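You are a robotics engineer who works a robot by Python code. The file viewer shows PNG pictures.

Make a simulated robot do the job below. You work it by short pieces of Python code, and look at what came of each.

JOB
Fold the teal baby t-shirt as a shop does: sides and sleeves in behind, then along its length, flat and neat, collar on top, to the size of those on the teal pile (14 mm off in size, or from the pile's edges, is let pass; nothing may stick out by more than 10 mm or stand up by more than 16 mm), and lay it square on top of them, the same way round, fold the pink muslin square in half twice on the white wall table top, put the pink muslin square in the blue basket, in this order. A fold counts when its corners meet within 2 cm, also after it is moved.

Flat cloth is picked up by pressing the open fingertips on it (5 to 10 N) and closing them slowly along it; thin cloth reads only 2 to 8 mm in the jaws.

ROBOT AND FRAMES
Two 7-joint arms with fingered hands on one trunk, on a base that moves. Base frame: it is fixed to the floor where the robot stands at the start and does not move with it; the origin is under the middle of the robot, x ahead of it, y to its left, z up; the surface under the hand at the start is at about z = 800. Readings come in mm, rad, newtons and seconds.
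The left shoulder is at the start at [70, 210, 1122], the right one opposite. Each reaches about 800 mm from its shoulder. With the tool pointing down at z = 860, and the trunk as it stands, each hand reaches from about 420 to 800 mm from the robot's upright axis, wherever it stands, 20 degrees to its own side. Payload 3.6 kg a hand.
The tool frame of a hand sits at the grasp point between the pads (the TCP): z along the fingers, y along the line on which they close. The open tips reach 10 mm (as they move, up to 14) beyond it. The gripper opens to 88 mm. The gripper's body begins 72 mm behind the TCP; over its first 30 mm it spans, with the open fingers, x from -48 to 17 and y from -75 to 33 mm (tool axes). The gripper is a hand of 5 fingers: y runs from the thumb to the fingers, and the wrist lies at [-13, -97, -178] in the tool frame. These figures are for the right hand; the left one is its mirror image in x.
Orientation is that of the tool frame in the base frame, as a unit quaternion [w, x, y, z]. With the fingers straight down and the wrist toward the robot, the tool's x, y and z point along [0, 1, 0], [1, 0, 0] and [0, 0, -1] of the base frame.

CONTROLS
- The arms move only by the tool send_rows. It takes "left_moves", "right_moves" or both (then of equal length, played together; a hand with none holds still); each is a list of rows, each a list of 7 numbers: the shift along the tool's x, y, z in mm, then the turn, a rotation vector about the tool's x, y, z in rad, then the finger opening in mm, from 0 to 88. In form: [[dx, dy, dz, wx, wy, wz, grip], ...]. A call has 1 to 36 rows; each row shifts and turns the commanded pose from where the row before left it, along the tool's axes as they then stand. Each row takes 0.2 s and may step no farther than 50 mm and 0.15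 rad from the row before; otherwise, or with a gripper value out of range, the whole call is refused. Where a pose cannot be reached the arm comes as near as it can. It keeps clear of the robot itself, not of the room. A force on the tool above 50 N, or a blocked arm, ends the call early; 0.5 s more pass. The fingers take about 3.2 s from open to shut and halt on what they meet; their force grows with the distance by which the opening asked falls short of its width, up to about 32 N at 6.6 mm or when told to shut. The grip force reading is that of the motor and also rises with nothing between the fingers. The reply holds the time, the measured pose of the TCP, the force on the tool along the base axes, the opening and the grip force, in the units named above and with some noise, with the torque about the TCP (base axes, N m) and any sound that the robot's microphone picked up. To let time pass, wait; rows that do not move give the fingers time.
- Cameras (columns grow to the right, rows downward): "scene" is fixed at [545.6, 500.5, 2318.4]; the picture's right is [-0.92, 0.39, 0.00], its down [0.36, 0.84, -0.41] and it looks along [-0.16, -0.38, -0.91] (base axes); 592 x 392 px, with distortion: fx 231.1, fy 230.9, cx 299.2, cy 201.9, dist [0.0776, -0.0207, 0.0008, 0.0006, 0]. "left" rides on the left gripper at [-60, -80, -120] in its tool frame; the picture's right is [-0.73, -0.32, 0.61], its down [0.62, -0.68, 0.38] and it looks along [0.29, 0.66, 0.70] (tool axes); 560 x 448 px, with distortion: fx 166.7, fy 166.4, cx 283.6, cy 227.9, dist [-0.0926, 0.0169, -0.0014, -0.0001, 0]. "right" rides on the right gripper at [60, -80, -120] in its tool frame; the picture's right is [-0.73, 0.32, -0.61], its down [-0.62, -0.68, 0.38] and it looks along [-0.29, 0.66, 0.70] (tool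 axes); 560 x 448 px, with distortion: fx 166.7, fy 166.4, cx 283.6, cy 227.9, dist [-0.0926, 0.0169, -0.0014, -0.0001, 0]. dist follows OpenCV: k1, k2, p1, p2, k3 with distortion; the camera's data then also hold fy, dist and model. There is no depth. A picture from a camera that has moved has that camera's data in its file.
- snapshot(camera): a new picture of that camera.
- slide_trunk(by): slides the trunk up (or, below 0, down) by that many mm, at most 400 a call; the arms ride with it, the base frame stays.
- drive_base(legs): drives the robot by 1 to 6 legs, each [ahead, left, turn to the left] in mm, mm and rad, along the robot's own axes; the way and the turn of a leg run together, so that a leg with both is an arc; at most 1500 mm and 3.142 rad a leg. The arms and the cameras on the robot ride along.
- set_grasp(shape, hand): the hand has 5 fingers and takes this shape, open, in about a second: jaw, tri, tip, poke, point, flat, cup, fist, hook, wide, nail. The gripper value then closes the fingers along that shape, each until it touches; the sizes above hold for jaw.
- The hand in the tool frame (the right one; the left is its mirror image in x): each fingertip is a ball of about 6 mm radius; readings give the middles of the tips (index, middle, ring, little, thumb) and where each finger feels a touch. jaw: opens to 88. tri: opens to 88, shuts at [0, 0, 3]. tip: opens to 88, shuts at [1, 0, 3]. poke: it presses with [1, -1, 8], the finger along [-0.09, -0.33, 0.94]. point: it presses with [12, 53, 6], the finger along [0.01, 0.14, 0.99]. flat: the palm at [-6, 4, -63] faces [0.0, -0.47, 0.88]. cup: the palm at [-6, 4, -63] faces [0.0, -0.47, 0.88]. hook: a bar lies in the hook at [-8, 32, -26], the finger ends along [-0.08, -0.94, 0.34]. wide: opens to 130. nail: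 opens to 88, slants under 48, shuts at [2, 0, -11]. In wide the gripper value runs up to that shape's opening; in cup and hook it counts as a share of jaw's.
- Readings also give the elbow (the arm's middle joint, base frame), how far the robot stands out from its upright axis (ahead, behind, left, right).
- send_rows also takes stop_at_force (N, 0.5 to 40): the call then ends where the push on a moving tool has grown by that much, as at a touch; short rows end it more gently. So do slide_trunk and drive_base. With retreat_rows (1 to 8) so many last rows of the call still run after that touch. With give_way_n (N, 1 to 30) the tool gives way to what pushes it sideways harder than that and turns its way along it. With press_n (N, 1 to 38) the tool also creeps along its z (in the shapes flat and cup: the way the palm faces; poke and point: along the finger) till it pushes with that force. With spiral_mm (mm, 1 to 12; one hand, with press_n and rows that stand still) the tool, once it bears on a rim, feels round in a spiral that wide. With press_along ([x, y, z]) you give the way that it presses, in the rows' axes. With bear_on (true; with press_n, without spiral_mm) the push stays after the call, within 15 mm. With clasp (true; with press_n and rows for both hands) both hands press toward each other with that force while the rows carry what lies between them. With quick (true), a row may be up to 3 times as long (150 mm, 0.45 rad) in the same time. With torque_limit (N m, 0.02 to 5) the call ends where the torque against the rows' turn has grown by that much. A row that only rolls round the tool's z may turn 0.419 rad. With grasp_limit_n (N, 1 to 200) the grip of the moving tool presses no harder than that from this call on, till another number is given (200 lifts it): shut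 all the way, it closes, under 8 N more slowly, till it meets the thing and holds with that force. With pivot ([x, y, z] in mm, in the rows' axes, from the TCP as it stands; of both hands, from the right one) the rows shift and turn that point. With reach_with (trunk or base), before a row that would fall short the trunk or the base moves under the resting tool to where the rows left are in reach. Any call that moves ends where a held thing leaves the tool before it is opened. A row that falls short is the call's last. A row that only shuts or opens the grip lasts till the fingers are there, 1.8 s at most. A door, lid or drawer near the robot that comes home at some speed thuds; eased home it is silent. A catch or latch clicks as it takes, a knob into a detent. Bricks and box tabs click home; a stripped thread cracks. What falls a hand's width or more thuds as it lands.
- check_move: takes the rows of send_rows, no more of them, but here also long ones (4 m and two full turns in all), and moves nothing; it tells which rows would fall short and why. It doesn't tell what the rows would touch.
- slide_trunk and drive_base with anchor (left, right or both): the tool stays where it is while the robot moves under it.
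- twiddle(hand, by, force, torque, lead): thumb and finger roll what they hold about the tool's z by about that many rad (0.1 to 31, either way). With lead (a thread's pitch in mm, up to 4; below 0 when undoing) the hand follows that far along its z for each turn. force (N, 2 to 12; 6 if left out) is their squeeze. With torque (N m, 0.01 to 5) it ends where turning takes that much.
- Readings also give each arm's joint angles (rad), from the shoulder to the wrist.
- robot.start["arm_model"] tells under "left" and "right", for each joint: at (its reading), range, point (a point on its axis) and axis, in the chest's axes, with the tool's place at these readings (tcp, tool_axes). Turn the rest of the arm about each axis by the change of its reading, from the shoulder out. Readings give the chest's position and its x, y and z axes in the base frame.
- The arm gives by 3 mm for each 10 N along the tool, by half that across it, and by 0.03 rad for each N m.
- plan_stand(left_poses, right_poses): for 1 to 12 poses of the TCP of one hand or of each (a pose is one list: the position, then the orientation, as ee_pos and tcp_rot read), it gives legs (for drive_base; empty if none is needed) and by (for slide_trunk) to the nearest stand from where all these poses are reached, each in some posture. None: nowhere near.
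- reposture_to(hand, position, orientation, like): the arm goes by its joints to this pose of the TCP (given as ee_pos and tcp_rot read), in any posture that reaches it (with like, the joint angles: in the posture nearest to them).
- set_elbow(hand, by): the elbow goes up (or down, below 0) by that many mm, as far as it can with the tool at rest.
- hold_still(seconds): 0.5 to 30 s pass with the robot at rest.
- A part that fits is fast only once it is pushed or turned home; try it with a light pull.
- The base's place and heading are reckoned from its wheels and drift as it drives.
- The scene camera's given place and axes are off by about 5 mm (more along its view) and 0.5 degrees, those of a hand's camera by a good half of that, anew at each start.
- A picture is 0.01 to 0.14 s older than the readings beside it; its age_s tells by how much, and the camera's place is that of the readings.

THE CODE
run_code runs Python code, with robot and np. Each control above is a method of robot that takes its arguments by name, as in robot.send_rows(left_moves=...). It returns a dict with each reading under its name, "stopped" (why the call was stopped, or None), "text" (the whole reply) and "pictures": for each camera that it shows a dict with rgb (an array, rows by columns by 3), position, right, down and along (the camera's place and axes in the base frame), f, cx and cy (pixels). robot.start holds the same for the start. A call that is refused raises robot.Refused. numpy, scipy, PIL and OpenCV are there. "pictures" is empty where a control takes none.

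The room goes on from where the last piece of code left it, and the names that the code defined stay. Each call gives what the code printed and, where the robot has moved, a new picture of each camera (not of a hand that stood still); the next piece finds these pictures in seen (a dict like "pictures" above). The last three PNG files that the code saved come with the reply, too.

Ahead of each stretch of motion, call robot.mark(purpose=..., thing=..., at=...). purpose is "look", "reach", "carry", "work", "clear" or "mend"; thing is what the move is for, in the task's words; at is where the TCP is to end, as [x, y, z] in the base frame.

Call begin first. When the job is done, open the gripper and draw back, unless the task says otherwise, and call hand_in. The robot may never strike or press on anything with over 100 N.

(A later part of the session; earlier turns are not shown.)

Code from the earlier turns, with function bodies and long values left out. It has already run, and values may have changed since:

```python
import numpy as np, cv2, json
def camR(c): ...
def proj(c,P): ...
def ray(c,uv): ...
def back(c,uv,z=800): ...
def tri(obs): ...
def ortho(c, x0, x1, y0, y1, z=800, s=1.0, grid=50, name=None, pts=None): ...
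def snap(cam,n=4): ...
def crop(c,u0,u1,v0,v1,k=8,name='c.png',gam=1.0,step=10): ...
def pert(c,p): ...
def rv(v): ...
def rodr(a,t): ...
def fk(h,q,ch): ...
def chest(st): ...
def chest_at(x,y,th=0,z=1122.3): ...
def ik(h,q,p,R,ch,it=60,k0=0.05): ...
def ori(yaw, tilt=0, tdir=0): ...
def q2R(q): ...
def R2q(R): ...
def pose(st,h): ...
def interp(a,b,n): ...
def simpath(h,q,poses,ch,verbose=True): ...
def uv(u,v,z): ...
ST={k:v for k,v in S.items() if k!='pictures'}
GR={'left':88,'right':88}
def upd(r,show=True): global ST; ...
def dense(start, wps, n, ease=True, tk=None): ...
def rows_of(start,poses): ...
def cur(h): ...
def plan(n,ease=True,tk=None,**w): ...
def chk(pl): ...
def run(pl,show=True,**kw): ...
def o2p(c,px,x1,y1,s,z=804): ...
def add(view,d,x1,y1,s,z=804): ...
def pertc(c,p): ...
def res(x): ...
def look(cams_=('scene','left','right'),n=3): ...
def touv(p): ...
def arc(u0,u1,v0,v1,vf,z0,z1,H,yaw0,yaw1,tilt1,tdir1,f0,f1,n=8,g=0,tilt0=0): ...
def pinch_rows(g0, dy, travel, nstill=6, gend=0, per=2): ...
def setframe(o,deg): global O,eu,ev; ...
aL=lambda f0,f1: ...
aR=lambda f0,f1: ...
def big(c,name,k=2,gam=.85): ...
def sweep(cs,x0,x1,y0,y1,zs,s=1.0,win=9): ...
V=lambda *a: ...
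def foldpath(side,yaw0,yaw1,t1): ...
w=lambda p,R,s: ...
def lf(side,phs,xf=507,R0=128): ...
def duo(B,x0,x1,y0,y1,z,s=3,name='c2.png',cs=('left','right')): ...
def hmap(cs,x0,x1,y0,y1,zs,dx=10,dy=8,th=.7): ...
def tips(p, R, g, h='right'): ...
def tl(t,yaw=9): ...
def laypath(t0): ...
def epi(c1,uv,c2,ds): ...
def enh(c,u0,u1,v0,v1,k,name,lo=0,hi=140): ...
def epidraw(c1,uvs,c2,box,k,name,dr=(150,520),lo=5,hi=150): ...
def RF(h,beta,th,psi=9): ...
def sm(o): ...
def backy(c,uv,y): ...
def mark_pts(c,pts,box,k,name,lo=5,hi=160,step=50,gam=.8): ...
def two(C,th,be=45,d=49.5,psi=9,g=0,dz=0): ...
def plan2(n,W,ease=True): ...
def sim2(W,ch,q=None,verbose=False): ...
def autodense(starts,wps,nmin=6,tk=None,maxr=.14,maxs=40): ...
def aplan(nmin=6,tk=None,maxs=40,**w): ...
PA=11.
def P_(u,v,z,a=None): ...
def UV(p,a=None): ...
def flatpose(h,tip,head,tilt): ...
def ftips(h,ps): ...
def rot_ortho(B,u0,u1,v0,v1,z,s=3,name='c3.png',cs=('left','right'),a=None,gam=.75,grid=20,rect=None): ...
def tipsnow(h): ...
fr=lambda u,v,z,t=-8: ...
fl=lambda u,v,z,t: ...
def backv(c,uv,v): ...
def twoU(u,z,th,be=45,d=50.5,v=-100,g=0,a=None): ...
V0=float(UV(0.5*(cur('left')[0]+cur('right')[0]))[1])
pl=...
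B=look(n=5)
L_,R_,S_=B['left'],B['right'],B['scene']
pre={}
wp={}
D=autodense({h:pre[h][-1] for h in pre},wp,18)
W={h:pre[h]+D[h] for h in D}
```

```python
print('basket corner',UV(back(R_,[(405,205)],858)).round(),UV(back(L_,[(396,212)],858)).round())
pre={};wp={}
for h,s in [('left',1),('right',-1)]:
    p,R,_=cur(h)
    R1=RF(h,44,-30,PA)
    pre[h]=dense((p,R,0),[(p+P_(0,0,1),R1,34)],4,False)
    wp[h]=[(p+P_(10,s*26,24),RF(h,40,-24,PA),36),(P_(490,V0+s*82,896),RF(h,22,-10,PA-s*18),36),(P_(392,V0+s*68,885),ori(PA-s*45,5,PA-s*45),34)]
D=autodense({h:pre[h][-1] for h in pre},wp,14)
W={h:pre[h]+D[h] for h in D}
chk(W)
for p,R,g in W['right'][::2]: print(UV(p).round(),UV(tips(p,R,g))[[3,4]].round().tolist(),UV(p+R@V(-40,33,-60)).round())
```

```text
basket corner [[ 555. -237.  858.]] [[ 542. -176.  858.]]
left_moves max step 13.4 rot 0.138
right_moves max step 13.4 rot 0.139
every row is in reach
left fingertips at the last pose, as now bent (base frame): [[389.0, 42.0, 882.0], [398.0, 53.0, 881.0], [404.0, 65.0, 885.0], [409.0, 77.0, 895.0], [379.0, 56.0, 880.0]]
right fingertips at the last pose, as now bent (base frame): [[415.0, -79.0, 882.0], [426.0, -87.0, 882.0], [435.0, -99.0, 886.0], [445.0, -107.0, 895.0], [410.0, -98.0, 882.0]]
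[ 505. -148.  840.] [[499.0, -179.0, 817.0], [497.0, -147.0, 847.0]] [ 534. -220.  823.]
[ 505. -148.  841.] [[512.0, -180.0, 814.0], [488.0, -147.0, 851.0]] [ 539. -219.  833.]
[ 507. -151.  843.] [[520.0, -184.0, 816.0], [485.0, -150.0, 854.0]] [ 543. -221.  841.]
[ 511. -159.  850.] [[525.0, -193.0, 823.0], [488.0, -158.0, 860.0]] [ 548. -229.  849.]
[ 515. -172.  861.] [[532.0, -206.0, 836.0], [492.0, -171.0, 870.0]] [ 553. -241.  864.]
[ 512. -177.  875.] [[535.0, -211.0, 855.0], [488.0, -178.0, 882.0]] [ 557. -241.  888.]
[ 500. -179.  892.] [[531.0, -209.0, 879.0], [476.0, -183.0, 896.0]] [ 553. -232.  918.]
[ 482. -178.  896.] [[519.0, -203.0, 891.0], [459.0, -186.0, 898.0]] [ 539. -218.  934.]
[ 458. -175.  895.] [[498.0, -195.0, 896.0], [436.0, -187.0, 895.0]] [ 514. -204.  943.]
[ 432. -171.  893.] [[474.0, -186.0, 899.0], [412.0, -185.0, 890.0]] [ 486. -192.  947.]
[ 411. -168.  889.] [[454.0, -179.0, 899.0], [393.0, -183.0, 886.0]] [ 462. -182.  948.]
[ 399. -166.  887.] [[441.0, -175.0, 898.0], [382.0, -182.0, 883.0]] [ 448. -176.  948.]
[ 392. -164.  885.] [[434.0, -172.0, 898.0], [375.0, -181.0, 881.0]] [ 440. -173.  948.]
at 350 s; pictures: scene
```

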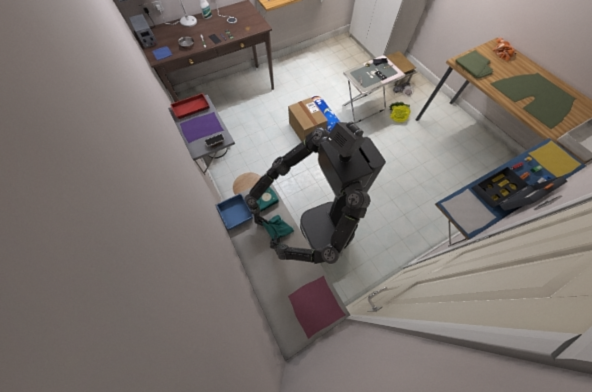

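```python
robot.mark(purpose='mend',thing='hem of the teal baby t-shirt',at=[415,-86,885])
pre={};wp={}
for h,s in [('left',1),('right',-1)]:
    p,R,_=cur(h)
    R1=RF(h,42,-26,PA)
    pre[h]=dense((p,R,0),[(p+P_(0,0,2),R1,46)],5,False)
    wp[h]=[(p+P_(2,s*12,34),RF(h,32,-18,PA-s*4),48),(P_(475,V0+s*72,900),RF(h,16,-6,PA-s*22),40),(P_(392,V0+s*68,885),ori(PA-s*45,5,PA-s*45),34)]
D=autodense({h:pre[h][-1] for h in pre},wp,14)
W={h:pre[h]+D[h] for h in D}
print([UV(p+R@V(-40,33,-60)).round().tolist() for p,R,g in W['right'][2:14:2]])
r=run(W)
B=look(n=6)
L_,R_,S_=B['left'],B['right'],B['scene']
mark_pts(L_,[],(230,450,130,350),4,'c1.png',step=20)
mark_pts(R_,[],(110,330,130,350),4,'c2.png',step=20)
rot_ortho(B,340,570,-210,10,815,s=3,name='c3.png')
```

```text
[[539.0, -219.0, 833.0], [543.0, -218.0, 844.0], [545.0, -219.0, 852.0], [549.0, -221.0, 868.0], [552.0, -223.0, 892.0], [549.0, -217.0, 921.0]]
t 355.6 stopped None
  left [389.9, 46.7, 885.6] F [0.6, -0.1, 1.5] open 35.4 ff 0.2 elbow [232.0, 389.0, 1148.0]
  right [415.6, -86.7, 886.0] F [0.7, 0.3, 0.6] open 35.0 ff 0.0 elbow [244.0, -446.0, 1123.0]
  err left [-0.3 -0.3  0.6] deg 0.2
  err right [-0.5 -0.2  1. ] deg 0.6
at 356 s; pictures: scene, right, left, c1.png, c2.png, c3.png
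```

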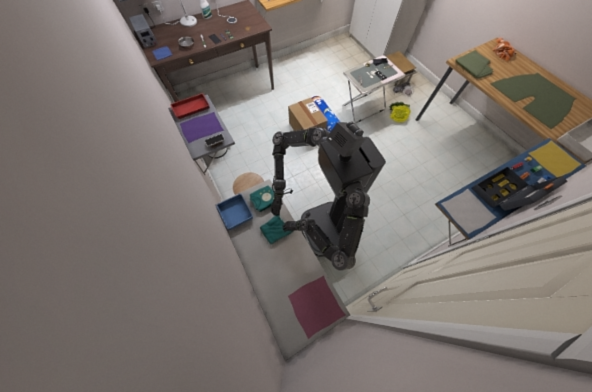

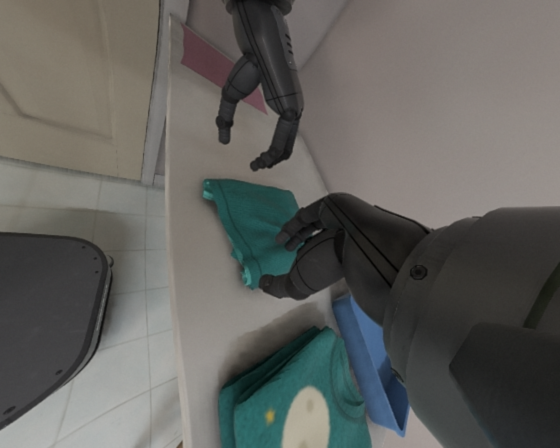

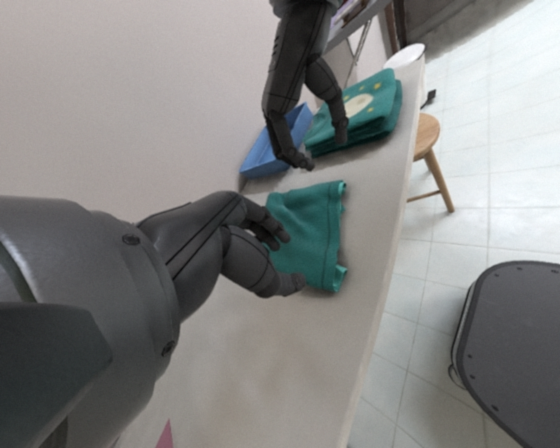

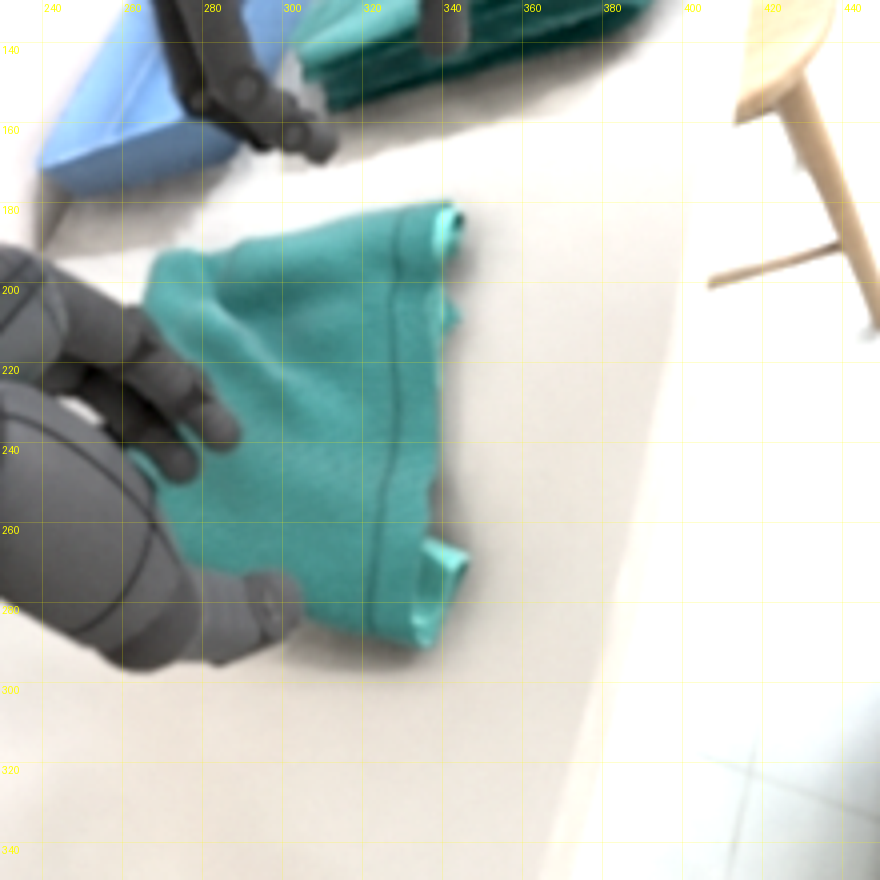

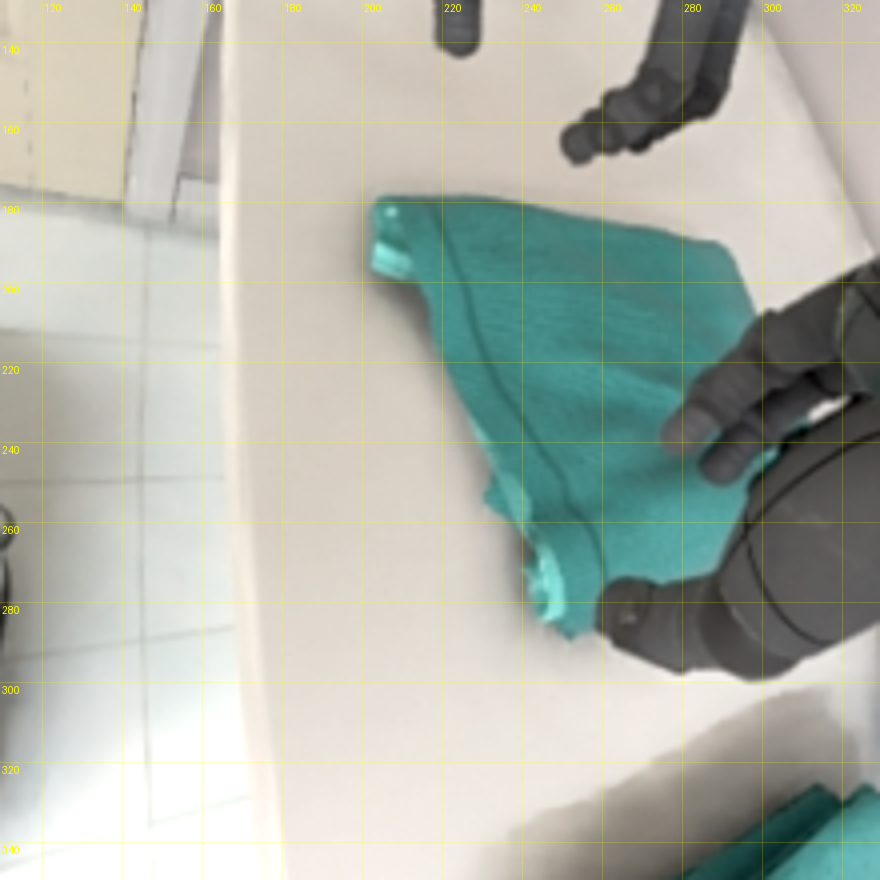

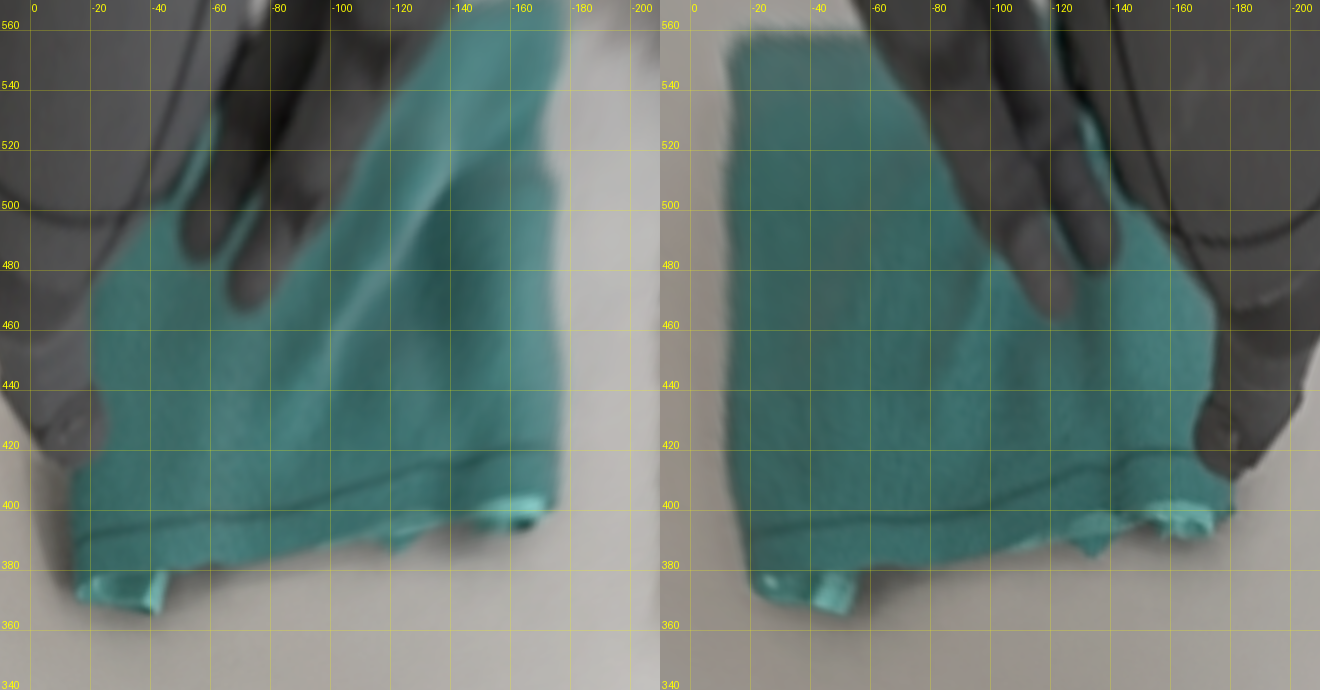

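```python
robot.mark(purpose='mend',thing='hem of the teal baby t-shirt',at=[440,-67,816])
Rv={'left':ori(PA-45),'right':ori(PA+45)}
pl=aplan(8,left=[(P_(400,-44,850),Rv['left'],28),(P_(400,-44,819),Rv['left'],28)],right=[(P_(422,-149,850),Rv['right'],28),(P_(422,-149,819),Rv['right'],28)])
chk(pl)
r=run(pl)
rows=pinch_rows(28,1,0,nstill=4)
r=upd(robot.send_rows(left_moves=rows,right_moves=rows,press_n=6,grasp_limit_n=12)); GR['left']=GR['right']=0.
print(ST['left_fingertips'],ST['right_fingertips'])
B=look(n=4)
L_,R_,S_=B['left'],B['right'],B['scene']
mark_pts(L_,[],(230,450,130,350),4,'c1.png',step=20)
mark_pts(R_,[],(110,330,130,350),4,'c2.png',step=20)
```

```text
left_moves max step 14.5 rot 0.029
right_moves max step 15.9 rot 0.027
every row is in reach
left fingertips at the last pose, as now bent (base frame): [[417.0, 17.0, 816.0], [426.0, 29.0, 816.0], [433.0, 40.0, 819.0], [443.0, 49.0, 829.0], [382.0, 46.0, 817.0]]
right fingertips at the last pose, as now bent (base frame): [[452.0, -44.0, 815.0], [464.0, -51.0, 815.0], [476.0, -58.0, 818.0], [487.0, -64.0, 828.0], [430.0, -86.0, 816.0]]
t 357.7 stopped None
  left [401.1, 33.7, 818.8] F [0.1, -0.5, 2.7] open 28.9 ff 0.0 elbow [250.0, 353.0, 1120.0]
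  right [442.5, -65.5, 818.8] F [0.3, 0.5, 1.1] open 28.6 ff 0.0 elbow [267.0, -395.0, 1099.0]
  err left [ 0.1  0.6 -0.2] deg 0.2
  err right [-0.2  0.2 -0.2] deg 0.3
t 363.6 stopped None
  left [401.6, 33.4, 814.5] F [1.0, -1.8, 5.6] open 5.4 ff 12.1 elbow [249.0, 351.0, 1118.0]
  right [442.9, -64.9, 814.4] F [-0.2, 1.7, 6.5] open 9.5 ff 12.1 elbow [267.0, -392.1, 1097.0]
[[-4.8, 8.9, 3.1], [9.0, 6.9, 1.9], [22.5, 3.7, 1.5], [36.1, 4.6, -10.4], [-0.9, -3.1, -0.5]] [[4.9, 8.9, 3.1], [-9.3, 10.3, 2.5], [-23.1, 6.4, 0.1], [-36.4, 7.0, -10.1], [0.9, -3.5, 0.3]]
at 365 s; pictures: scene, right, left, c1.png, c2.png
```

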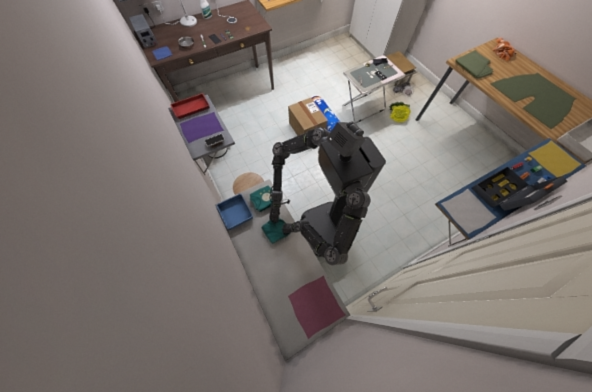

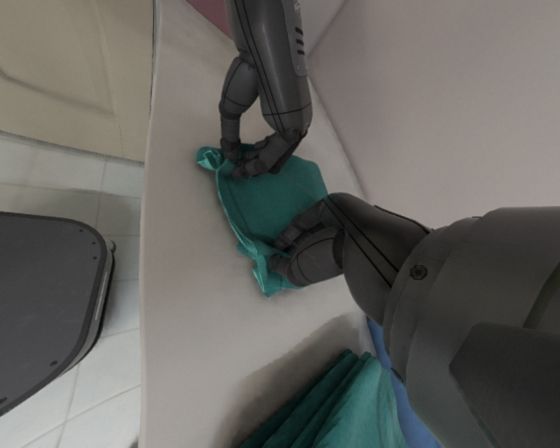

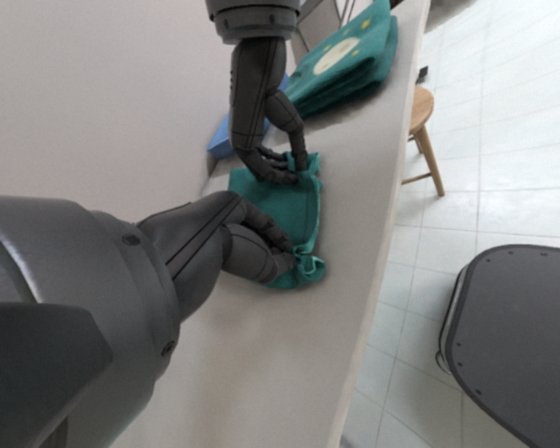

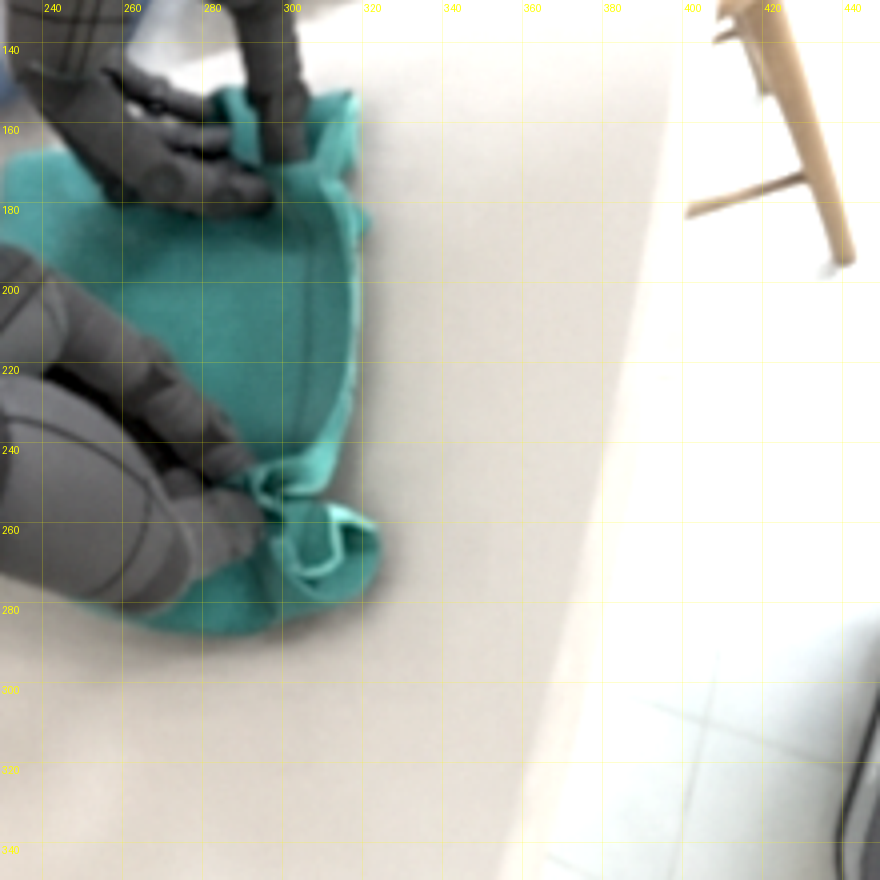

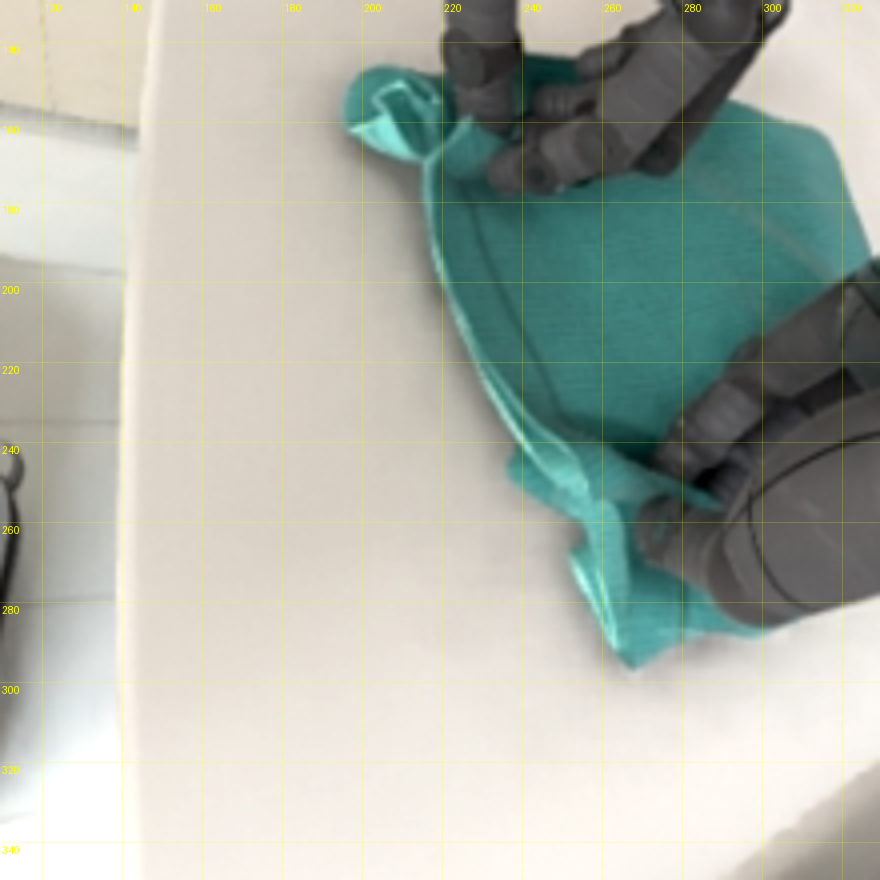

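```python
robot.mark(purpose='mend',thing='hem of the teal baby t-shirt',at=[470,-60,890])
pl=aplan(9,left=[(P_(408,-44,850),Rv['left'],0),(P_(436,-43,898),Rv['left'],0)],right=[(P_(428,-149,848),Rv['right'],0),(P_(452,-150,890),Rv['right'],0)])
r=run(pl)
B=look(n=4)
L_,R_,S_=B['left'],B['right'],B['scene']
mark_pts(L_,[],(230,450,130,350),4,'c1.png',step=20)
mark_pts(R_,[],(110,330,130,350),4,'c2.png',step=20)
```

```text
t 367.5 stopped None
  left [435.4, 41.9, 896.3] F [-0.3, -0.7, 0.7] open 5.1 ff 11.8 elbow [266.0, 368.0, 1165.0]
  right [472.5, -61.3, 887.7] F [0.0, 0.5, -0.5] open 8.8 ff 11.8 elbow [289.0, -399.0, 1130.0]
  err left [-0.8  0.9 -1.7] deg 0.3
  err right [ 0.2 -0.3 -2.3] deg 0.4
at 368 s; pictures: scene, right, left, c1.png, c2.png
```

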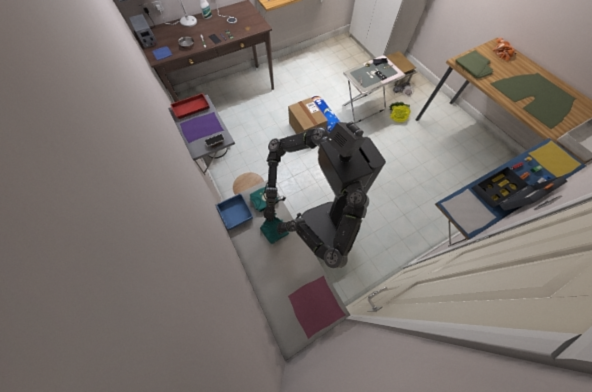

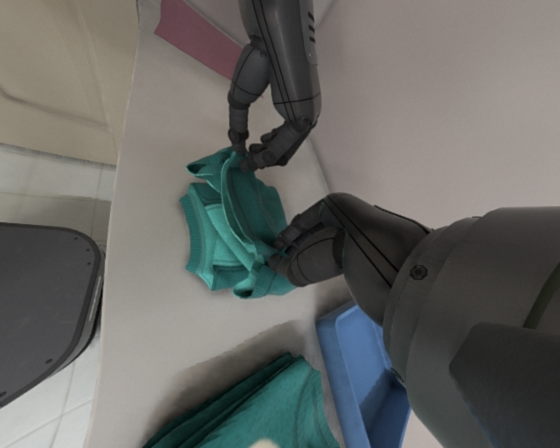

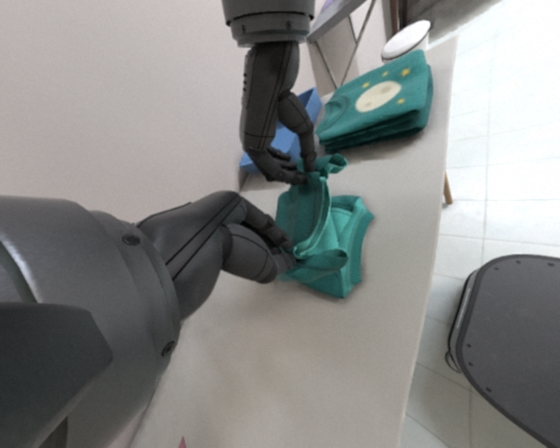

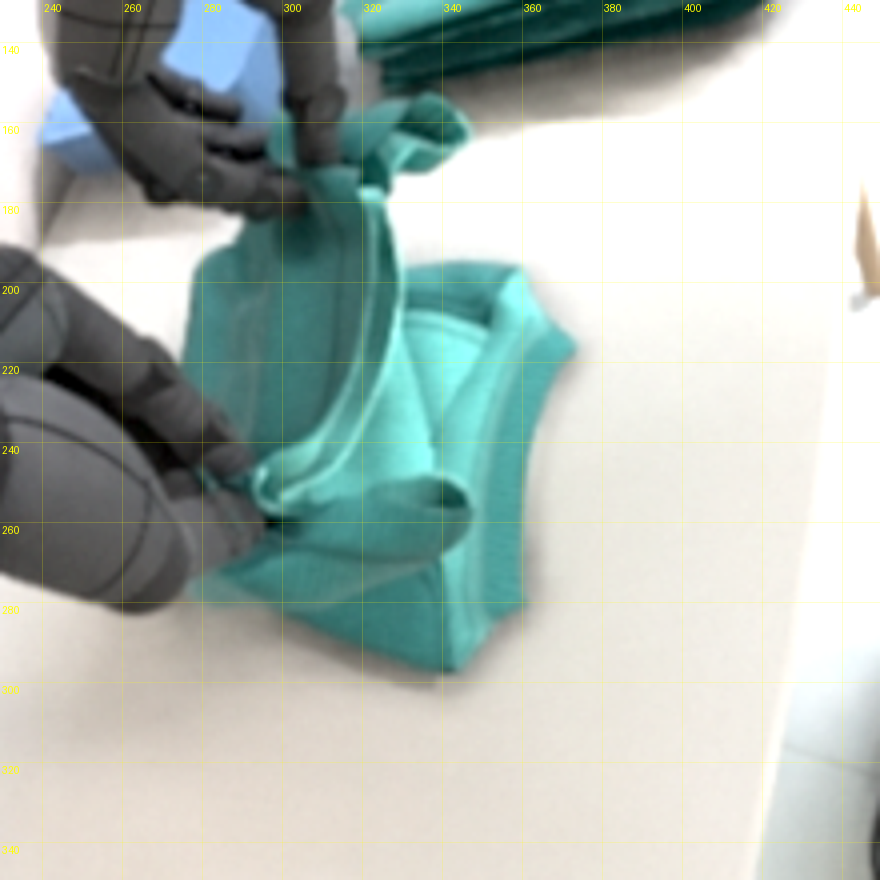

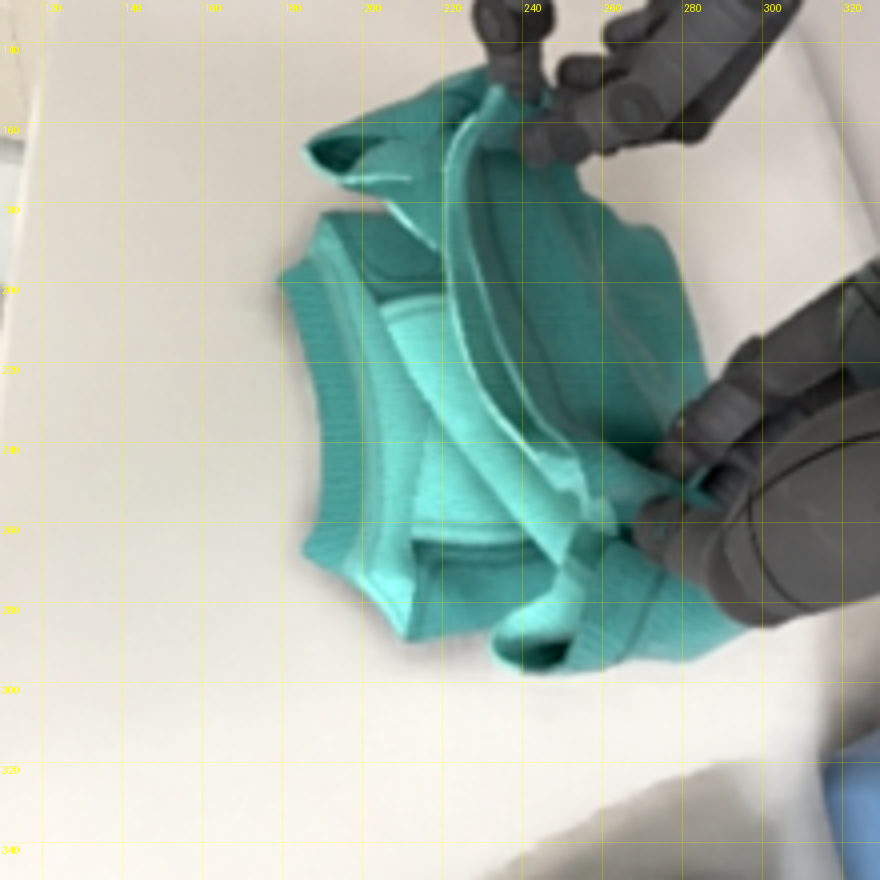

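```python
robot.mark(purpose='mend',thing='hem of the teal baby t-shirt',at=[690,-20,835])
pl=aplan(7,left=[(P_(492,-43,924),Rv['left'],0)],right=[(P_(497,-150,912),Rv['right'],0)])
r=run(pl)
if not r['stopped']:
    r=upd(robot.drive_base(legs=[[103,20,0]]))
print(ST['robot x, y, heading'],[UV(cur(h)[0]).round() for h in ['left','right']])
pl=aplan(12,left=[(P_(650,-43,888),Rv['left'],0),(P_(686,-43,838),Rv['left'],0)],right=[(P_(640,-150,880),Rv['right'],0),(P_(668,-150,838),Rv['right'],0)])
chk(pl)
```

```text
t 369.4 stopped None
  left [491.0, 51.5, 923.8] F [-0.1, -0.4, 0.6] open 5.1 ff 12.0 elbow [283.0, 363.0, 1188.0]
  right [516.3, -52.7, 912.3] F [-1.0, 0.3, -0.1] open 8.8 ff 11.8 elbow [308.0, -380.0, 1143.0]
  err left [-0.2 -0.2 -0.2] deg 0.3
  err right [-0.2 -0.3  0.3] deg 0.4
t 371.1 stopped None
  left [594.2, 71.6, 922.8] F [-0.6, -0.5, 1.2] open 5.1 ff 12.0 elbow [385.0, 383.0, 1189.0]
  right [618.9, -32.4, 911.3] F [0.0, -0.1, -0.2] open 8.8 ff 11.8 elbow [409.0, -360.0, 1143.0]
[98.2, -20.9, 0.006] [array([597., -43., 923.]), array([ 601., -150.,  911.])]
left_moves max step 17.3 rot 0.001
right_moves max step 14.1 rot 0.002
every row is in reach
left fingertips at the last pose, as now bent (base frame): [[685.0, 79.0, 836.0], [691.0, 92.0, 837.0], [696.0, 106.0, 838.0], [704.0, 115.0, 849.0], [679.0, 89.0, 839.0]]
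right fingertips at the last pose, as now bent (base frame): [[684.0, -10.0, 836.0], [697.0, -17.0, 836.0], [706.0, -28.0, 839.0], [717.0, -34.0, 849.0], [681.0, -22.0, 839.0]]
at 371 s; pictures: scene, right, left
```

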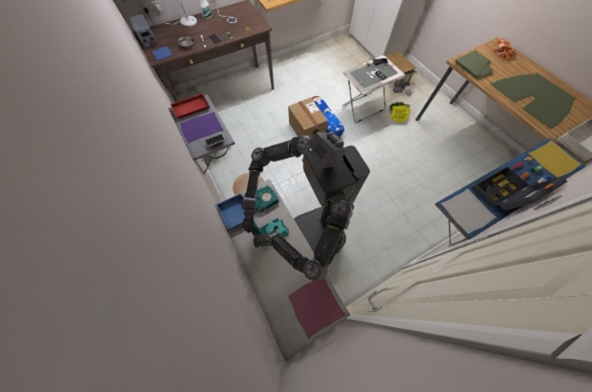

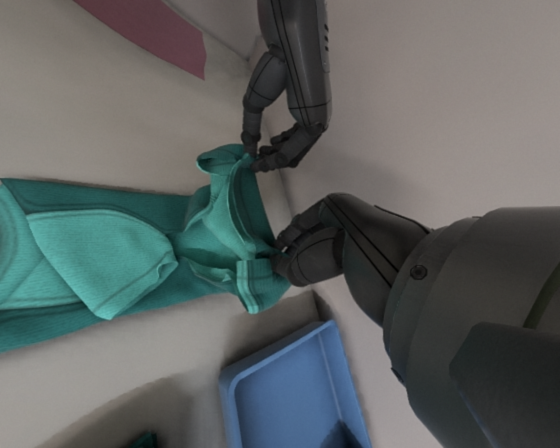

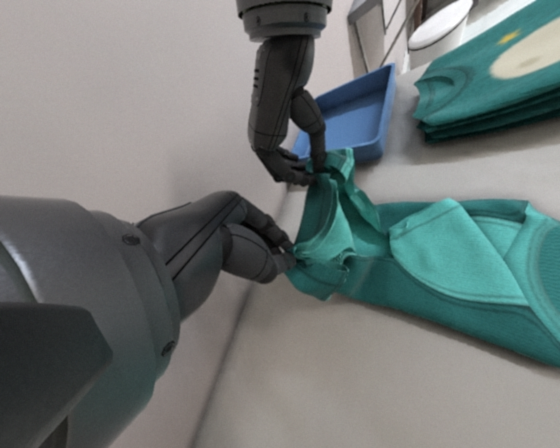

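```python
r=run(pl)
B=look(n=4)
L_,R_,S_=B['left'],B['right'],B['scene']
big(L_,'c1.png'); big(R_,'c2.png')
rot_ortho(B,440,740,-210,10,812,s=3,name='c3.png')
```

```text
t 375.0 stopped None
  left [680.4, 87.9, 838.8] F [0.0, -0.8, 0.9] open 5.1 ff 11.9 elbow [414.0, 324.0, 1161.0]
  right [684.0, -19.7, 839.3] F [-0.4, 0.1, 0.6] open 8.8 ff 11.7 elbow [423.0, -280.0, 1118.0]
  err left [-1.2 -0.8  0.8] deg 0.2
  err right [-0.3  0.1  1.3] deg 0.1
at 375 s; pictures: scene, right, left, c1.png, c2.png, c3.png
```

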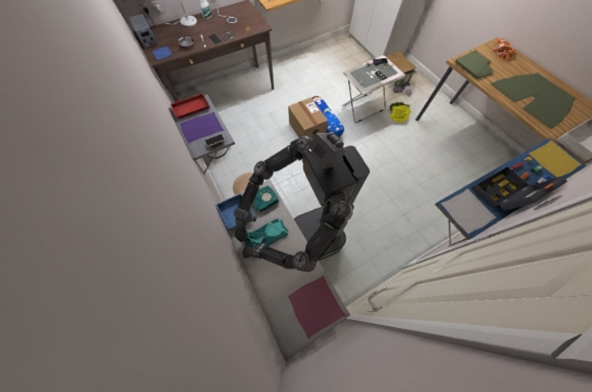

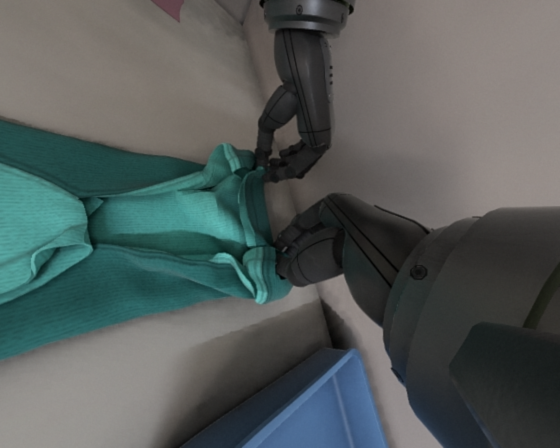

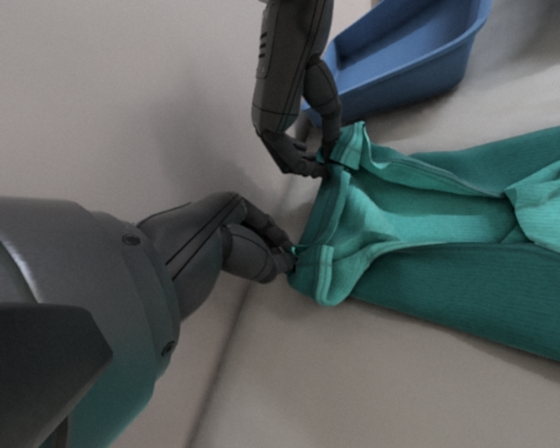

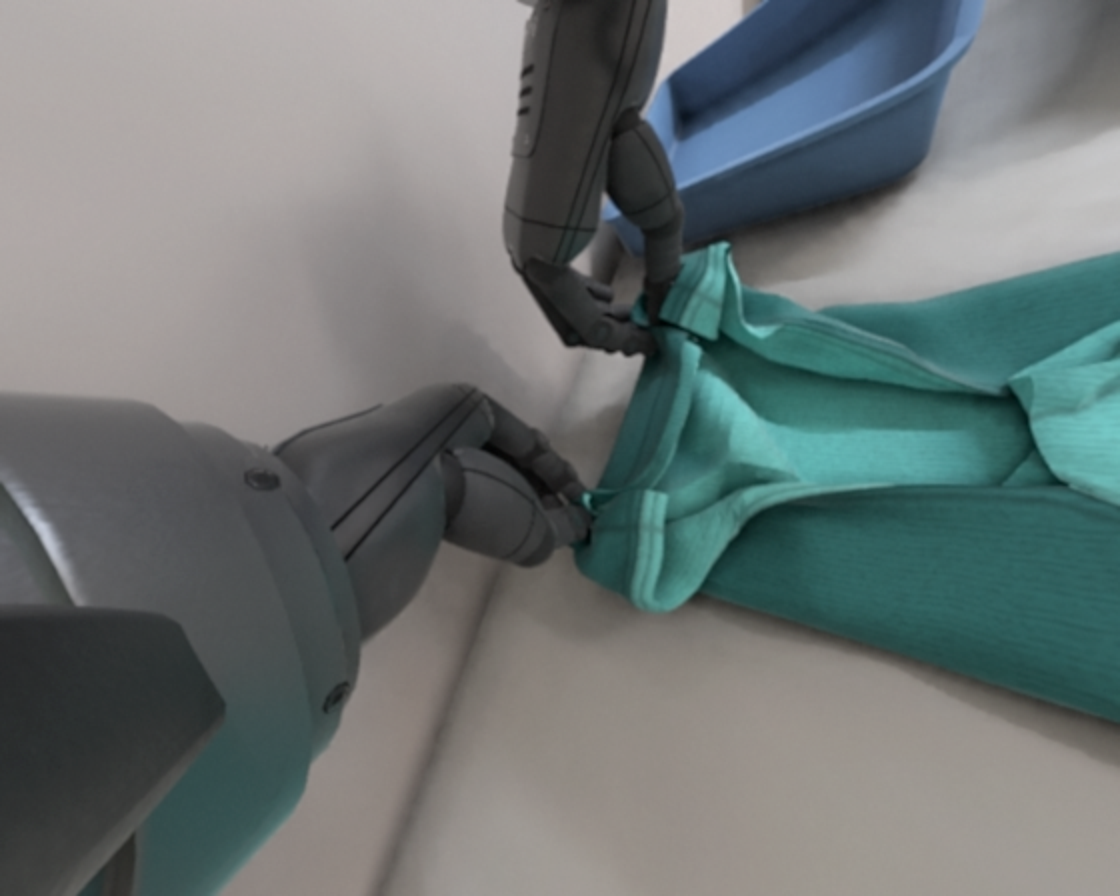

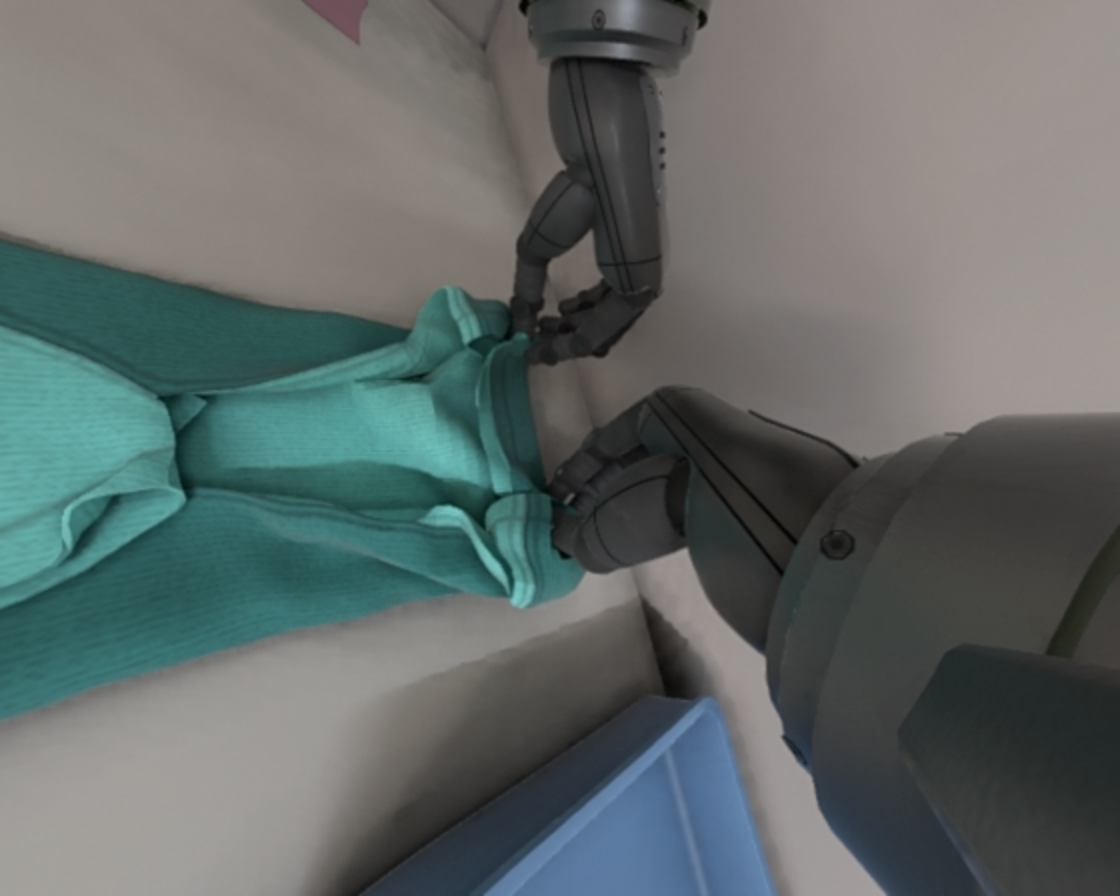

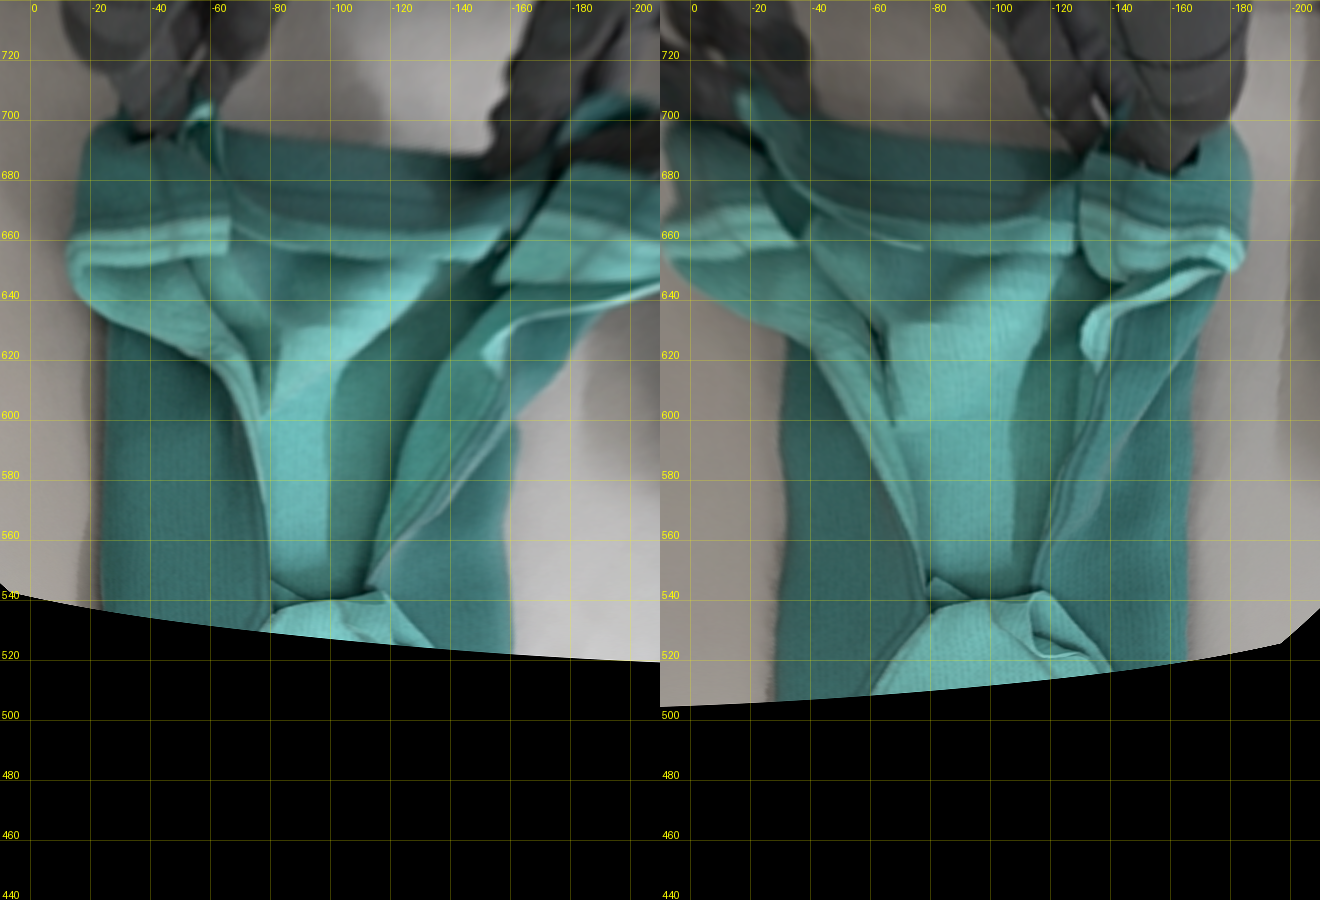

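```python
robot.mark(purpose='mend',thing='hem of the teal baby t-shirt',at=[640,-40,885])
pre={};wp={}
for h,s in [('left',1),('right',-1)]:
    p,R,_=cur(h)
    pre[h]=[(p+P_(3,0,-3),R,0),(p+P_(6,0,-6),R,14),(p+P_(8,0,-6),R,24)]
    wp[h]=[(p+P_(8,0,30),R,24),(P_(650,-96+s*72,892),ori(PA-s*50,3,PA-s*50),14)]
D=autodense({h:pre[h][-1] for h in pre},wp,9)
r=run({h:pre[h]+D[h] for h in D})
B=look(n=6)
L_,R_,S_=B['left'],B['right'],B['scene']
mark_pts(L_,[],(240,560,110,370),4,'c1.png',step=20,hi=190)
mark_pts(R_,[],(0,320,110,370),4,'c2.png',step=20,hi=190)
rot_ortho(B,440,740,-210,10,810,s=3,name='c3.png')
```

```text
t 377.9 stopped None
  left [642.2, 100.9, 892.4] F [0.4, -0.1, 0.8] open 13.9 ff 0.1 elbow [387.0, 378.0, 1184.0]
  right [669.4, -41.1, 891.6] F [0.0, 0.4, 0.3] open 13.3 ff 0.0 elbow [418.0, -334.0, 1137.0]
  err left [-0.4  0.4  0.4] deg 0.5
  err right [-0.7 -0.2 -0.4] deg 0.2
at 378 s; pictures: scene, right, left, c1.png, c2.png, c3.png
```

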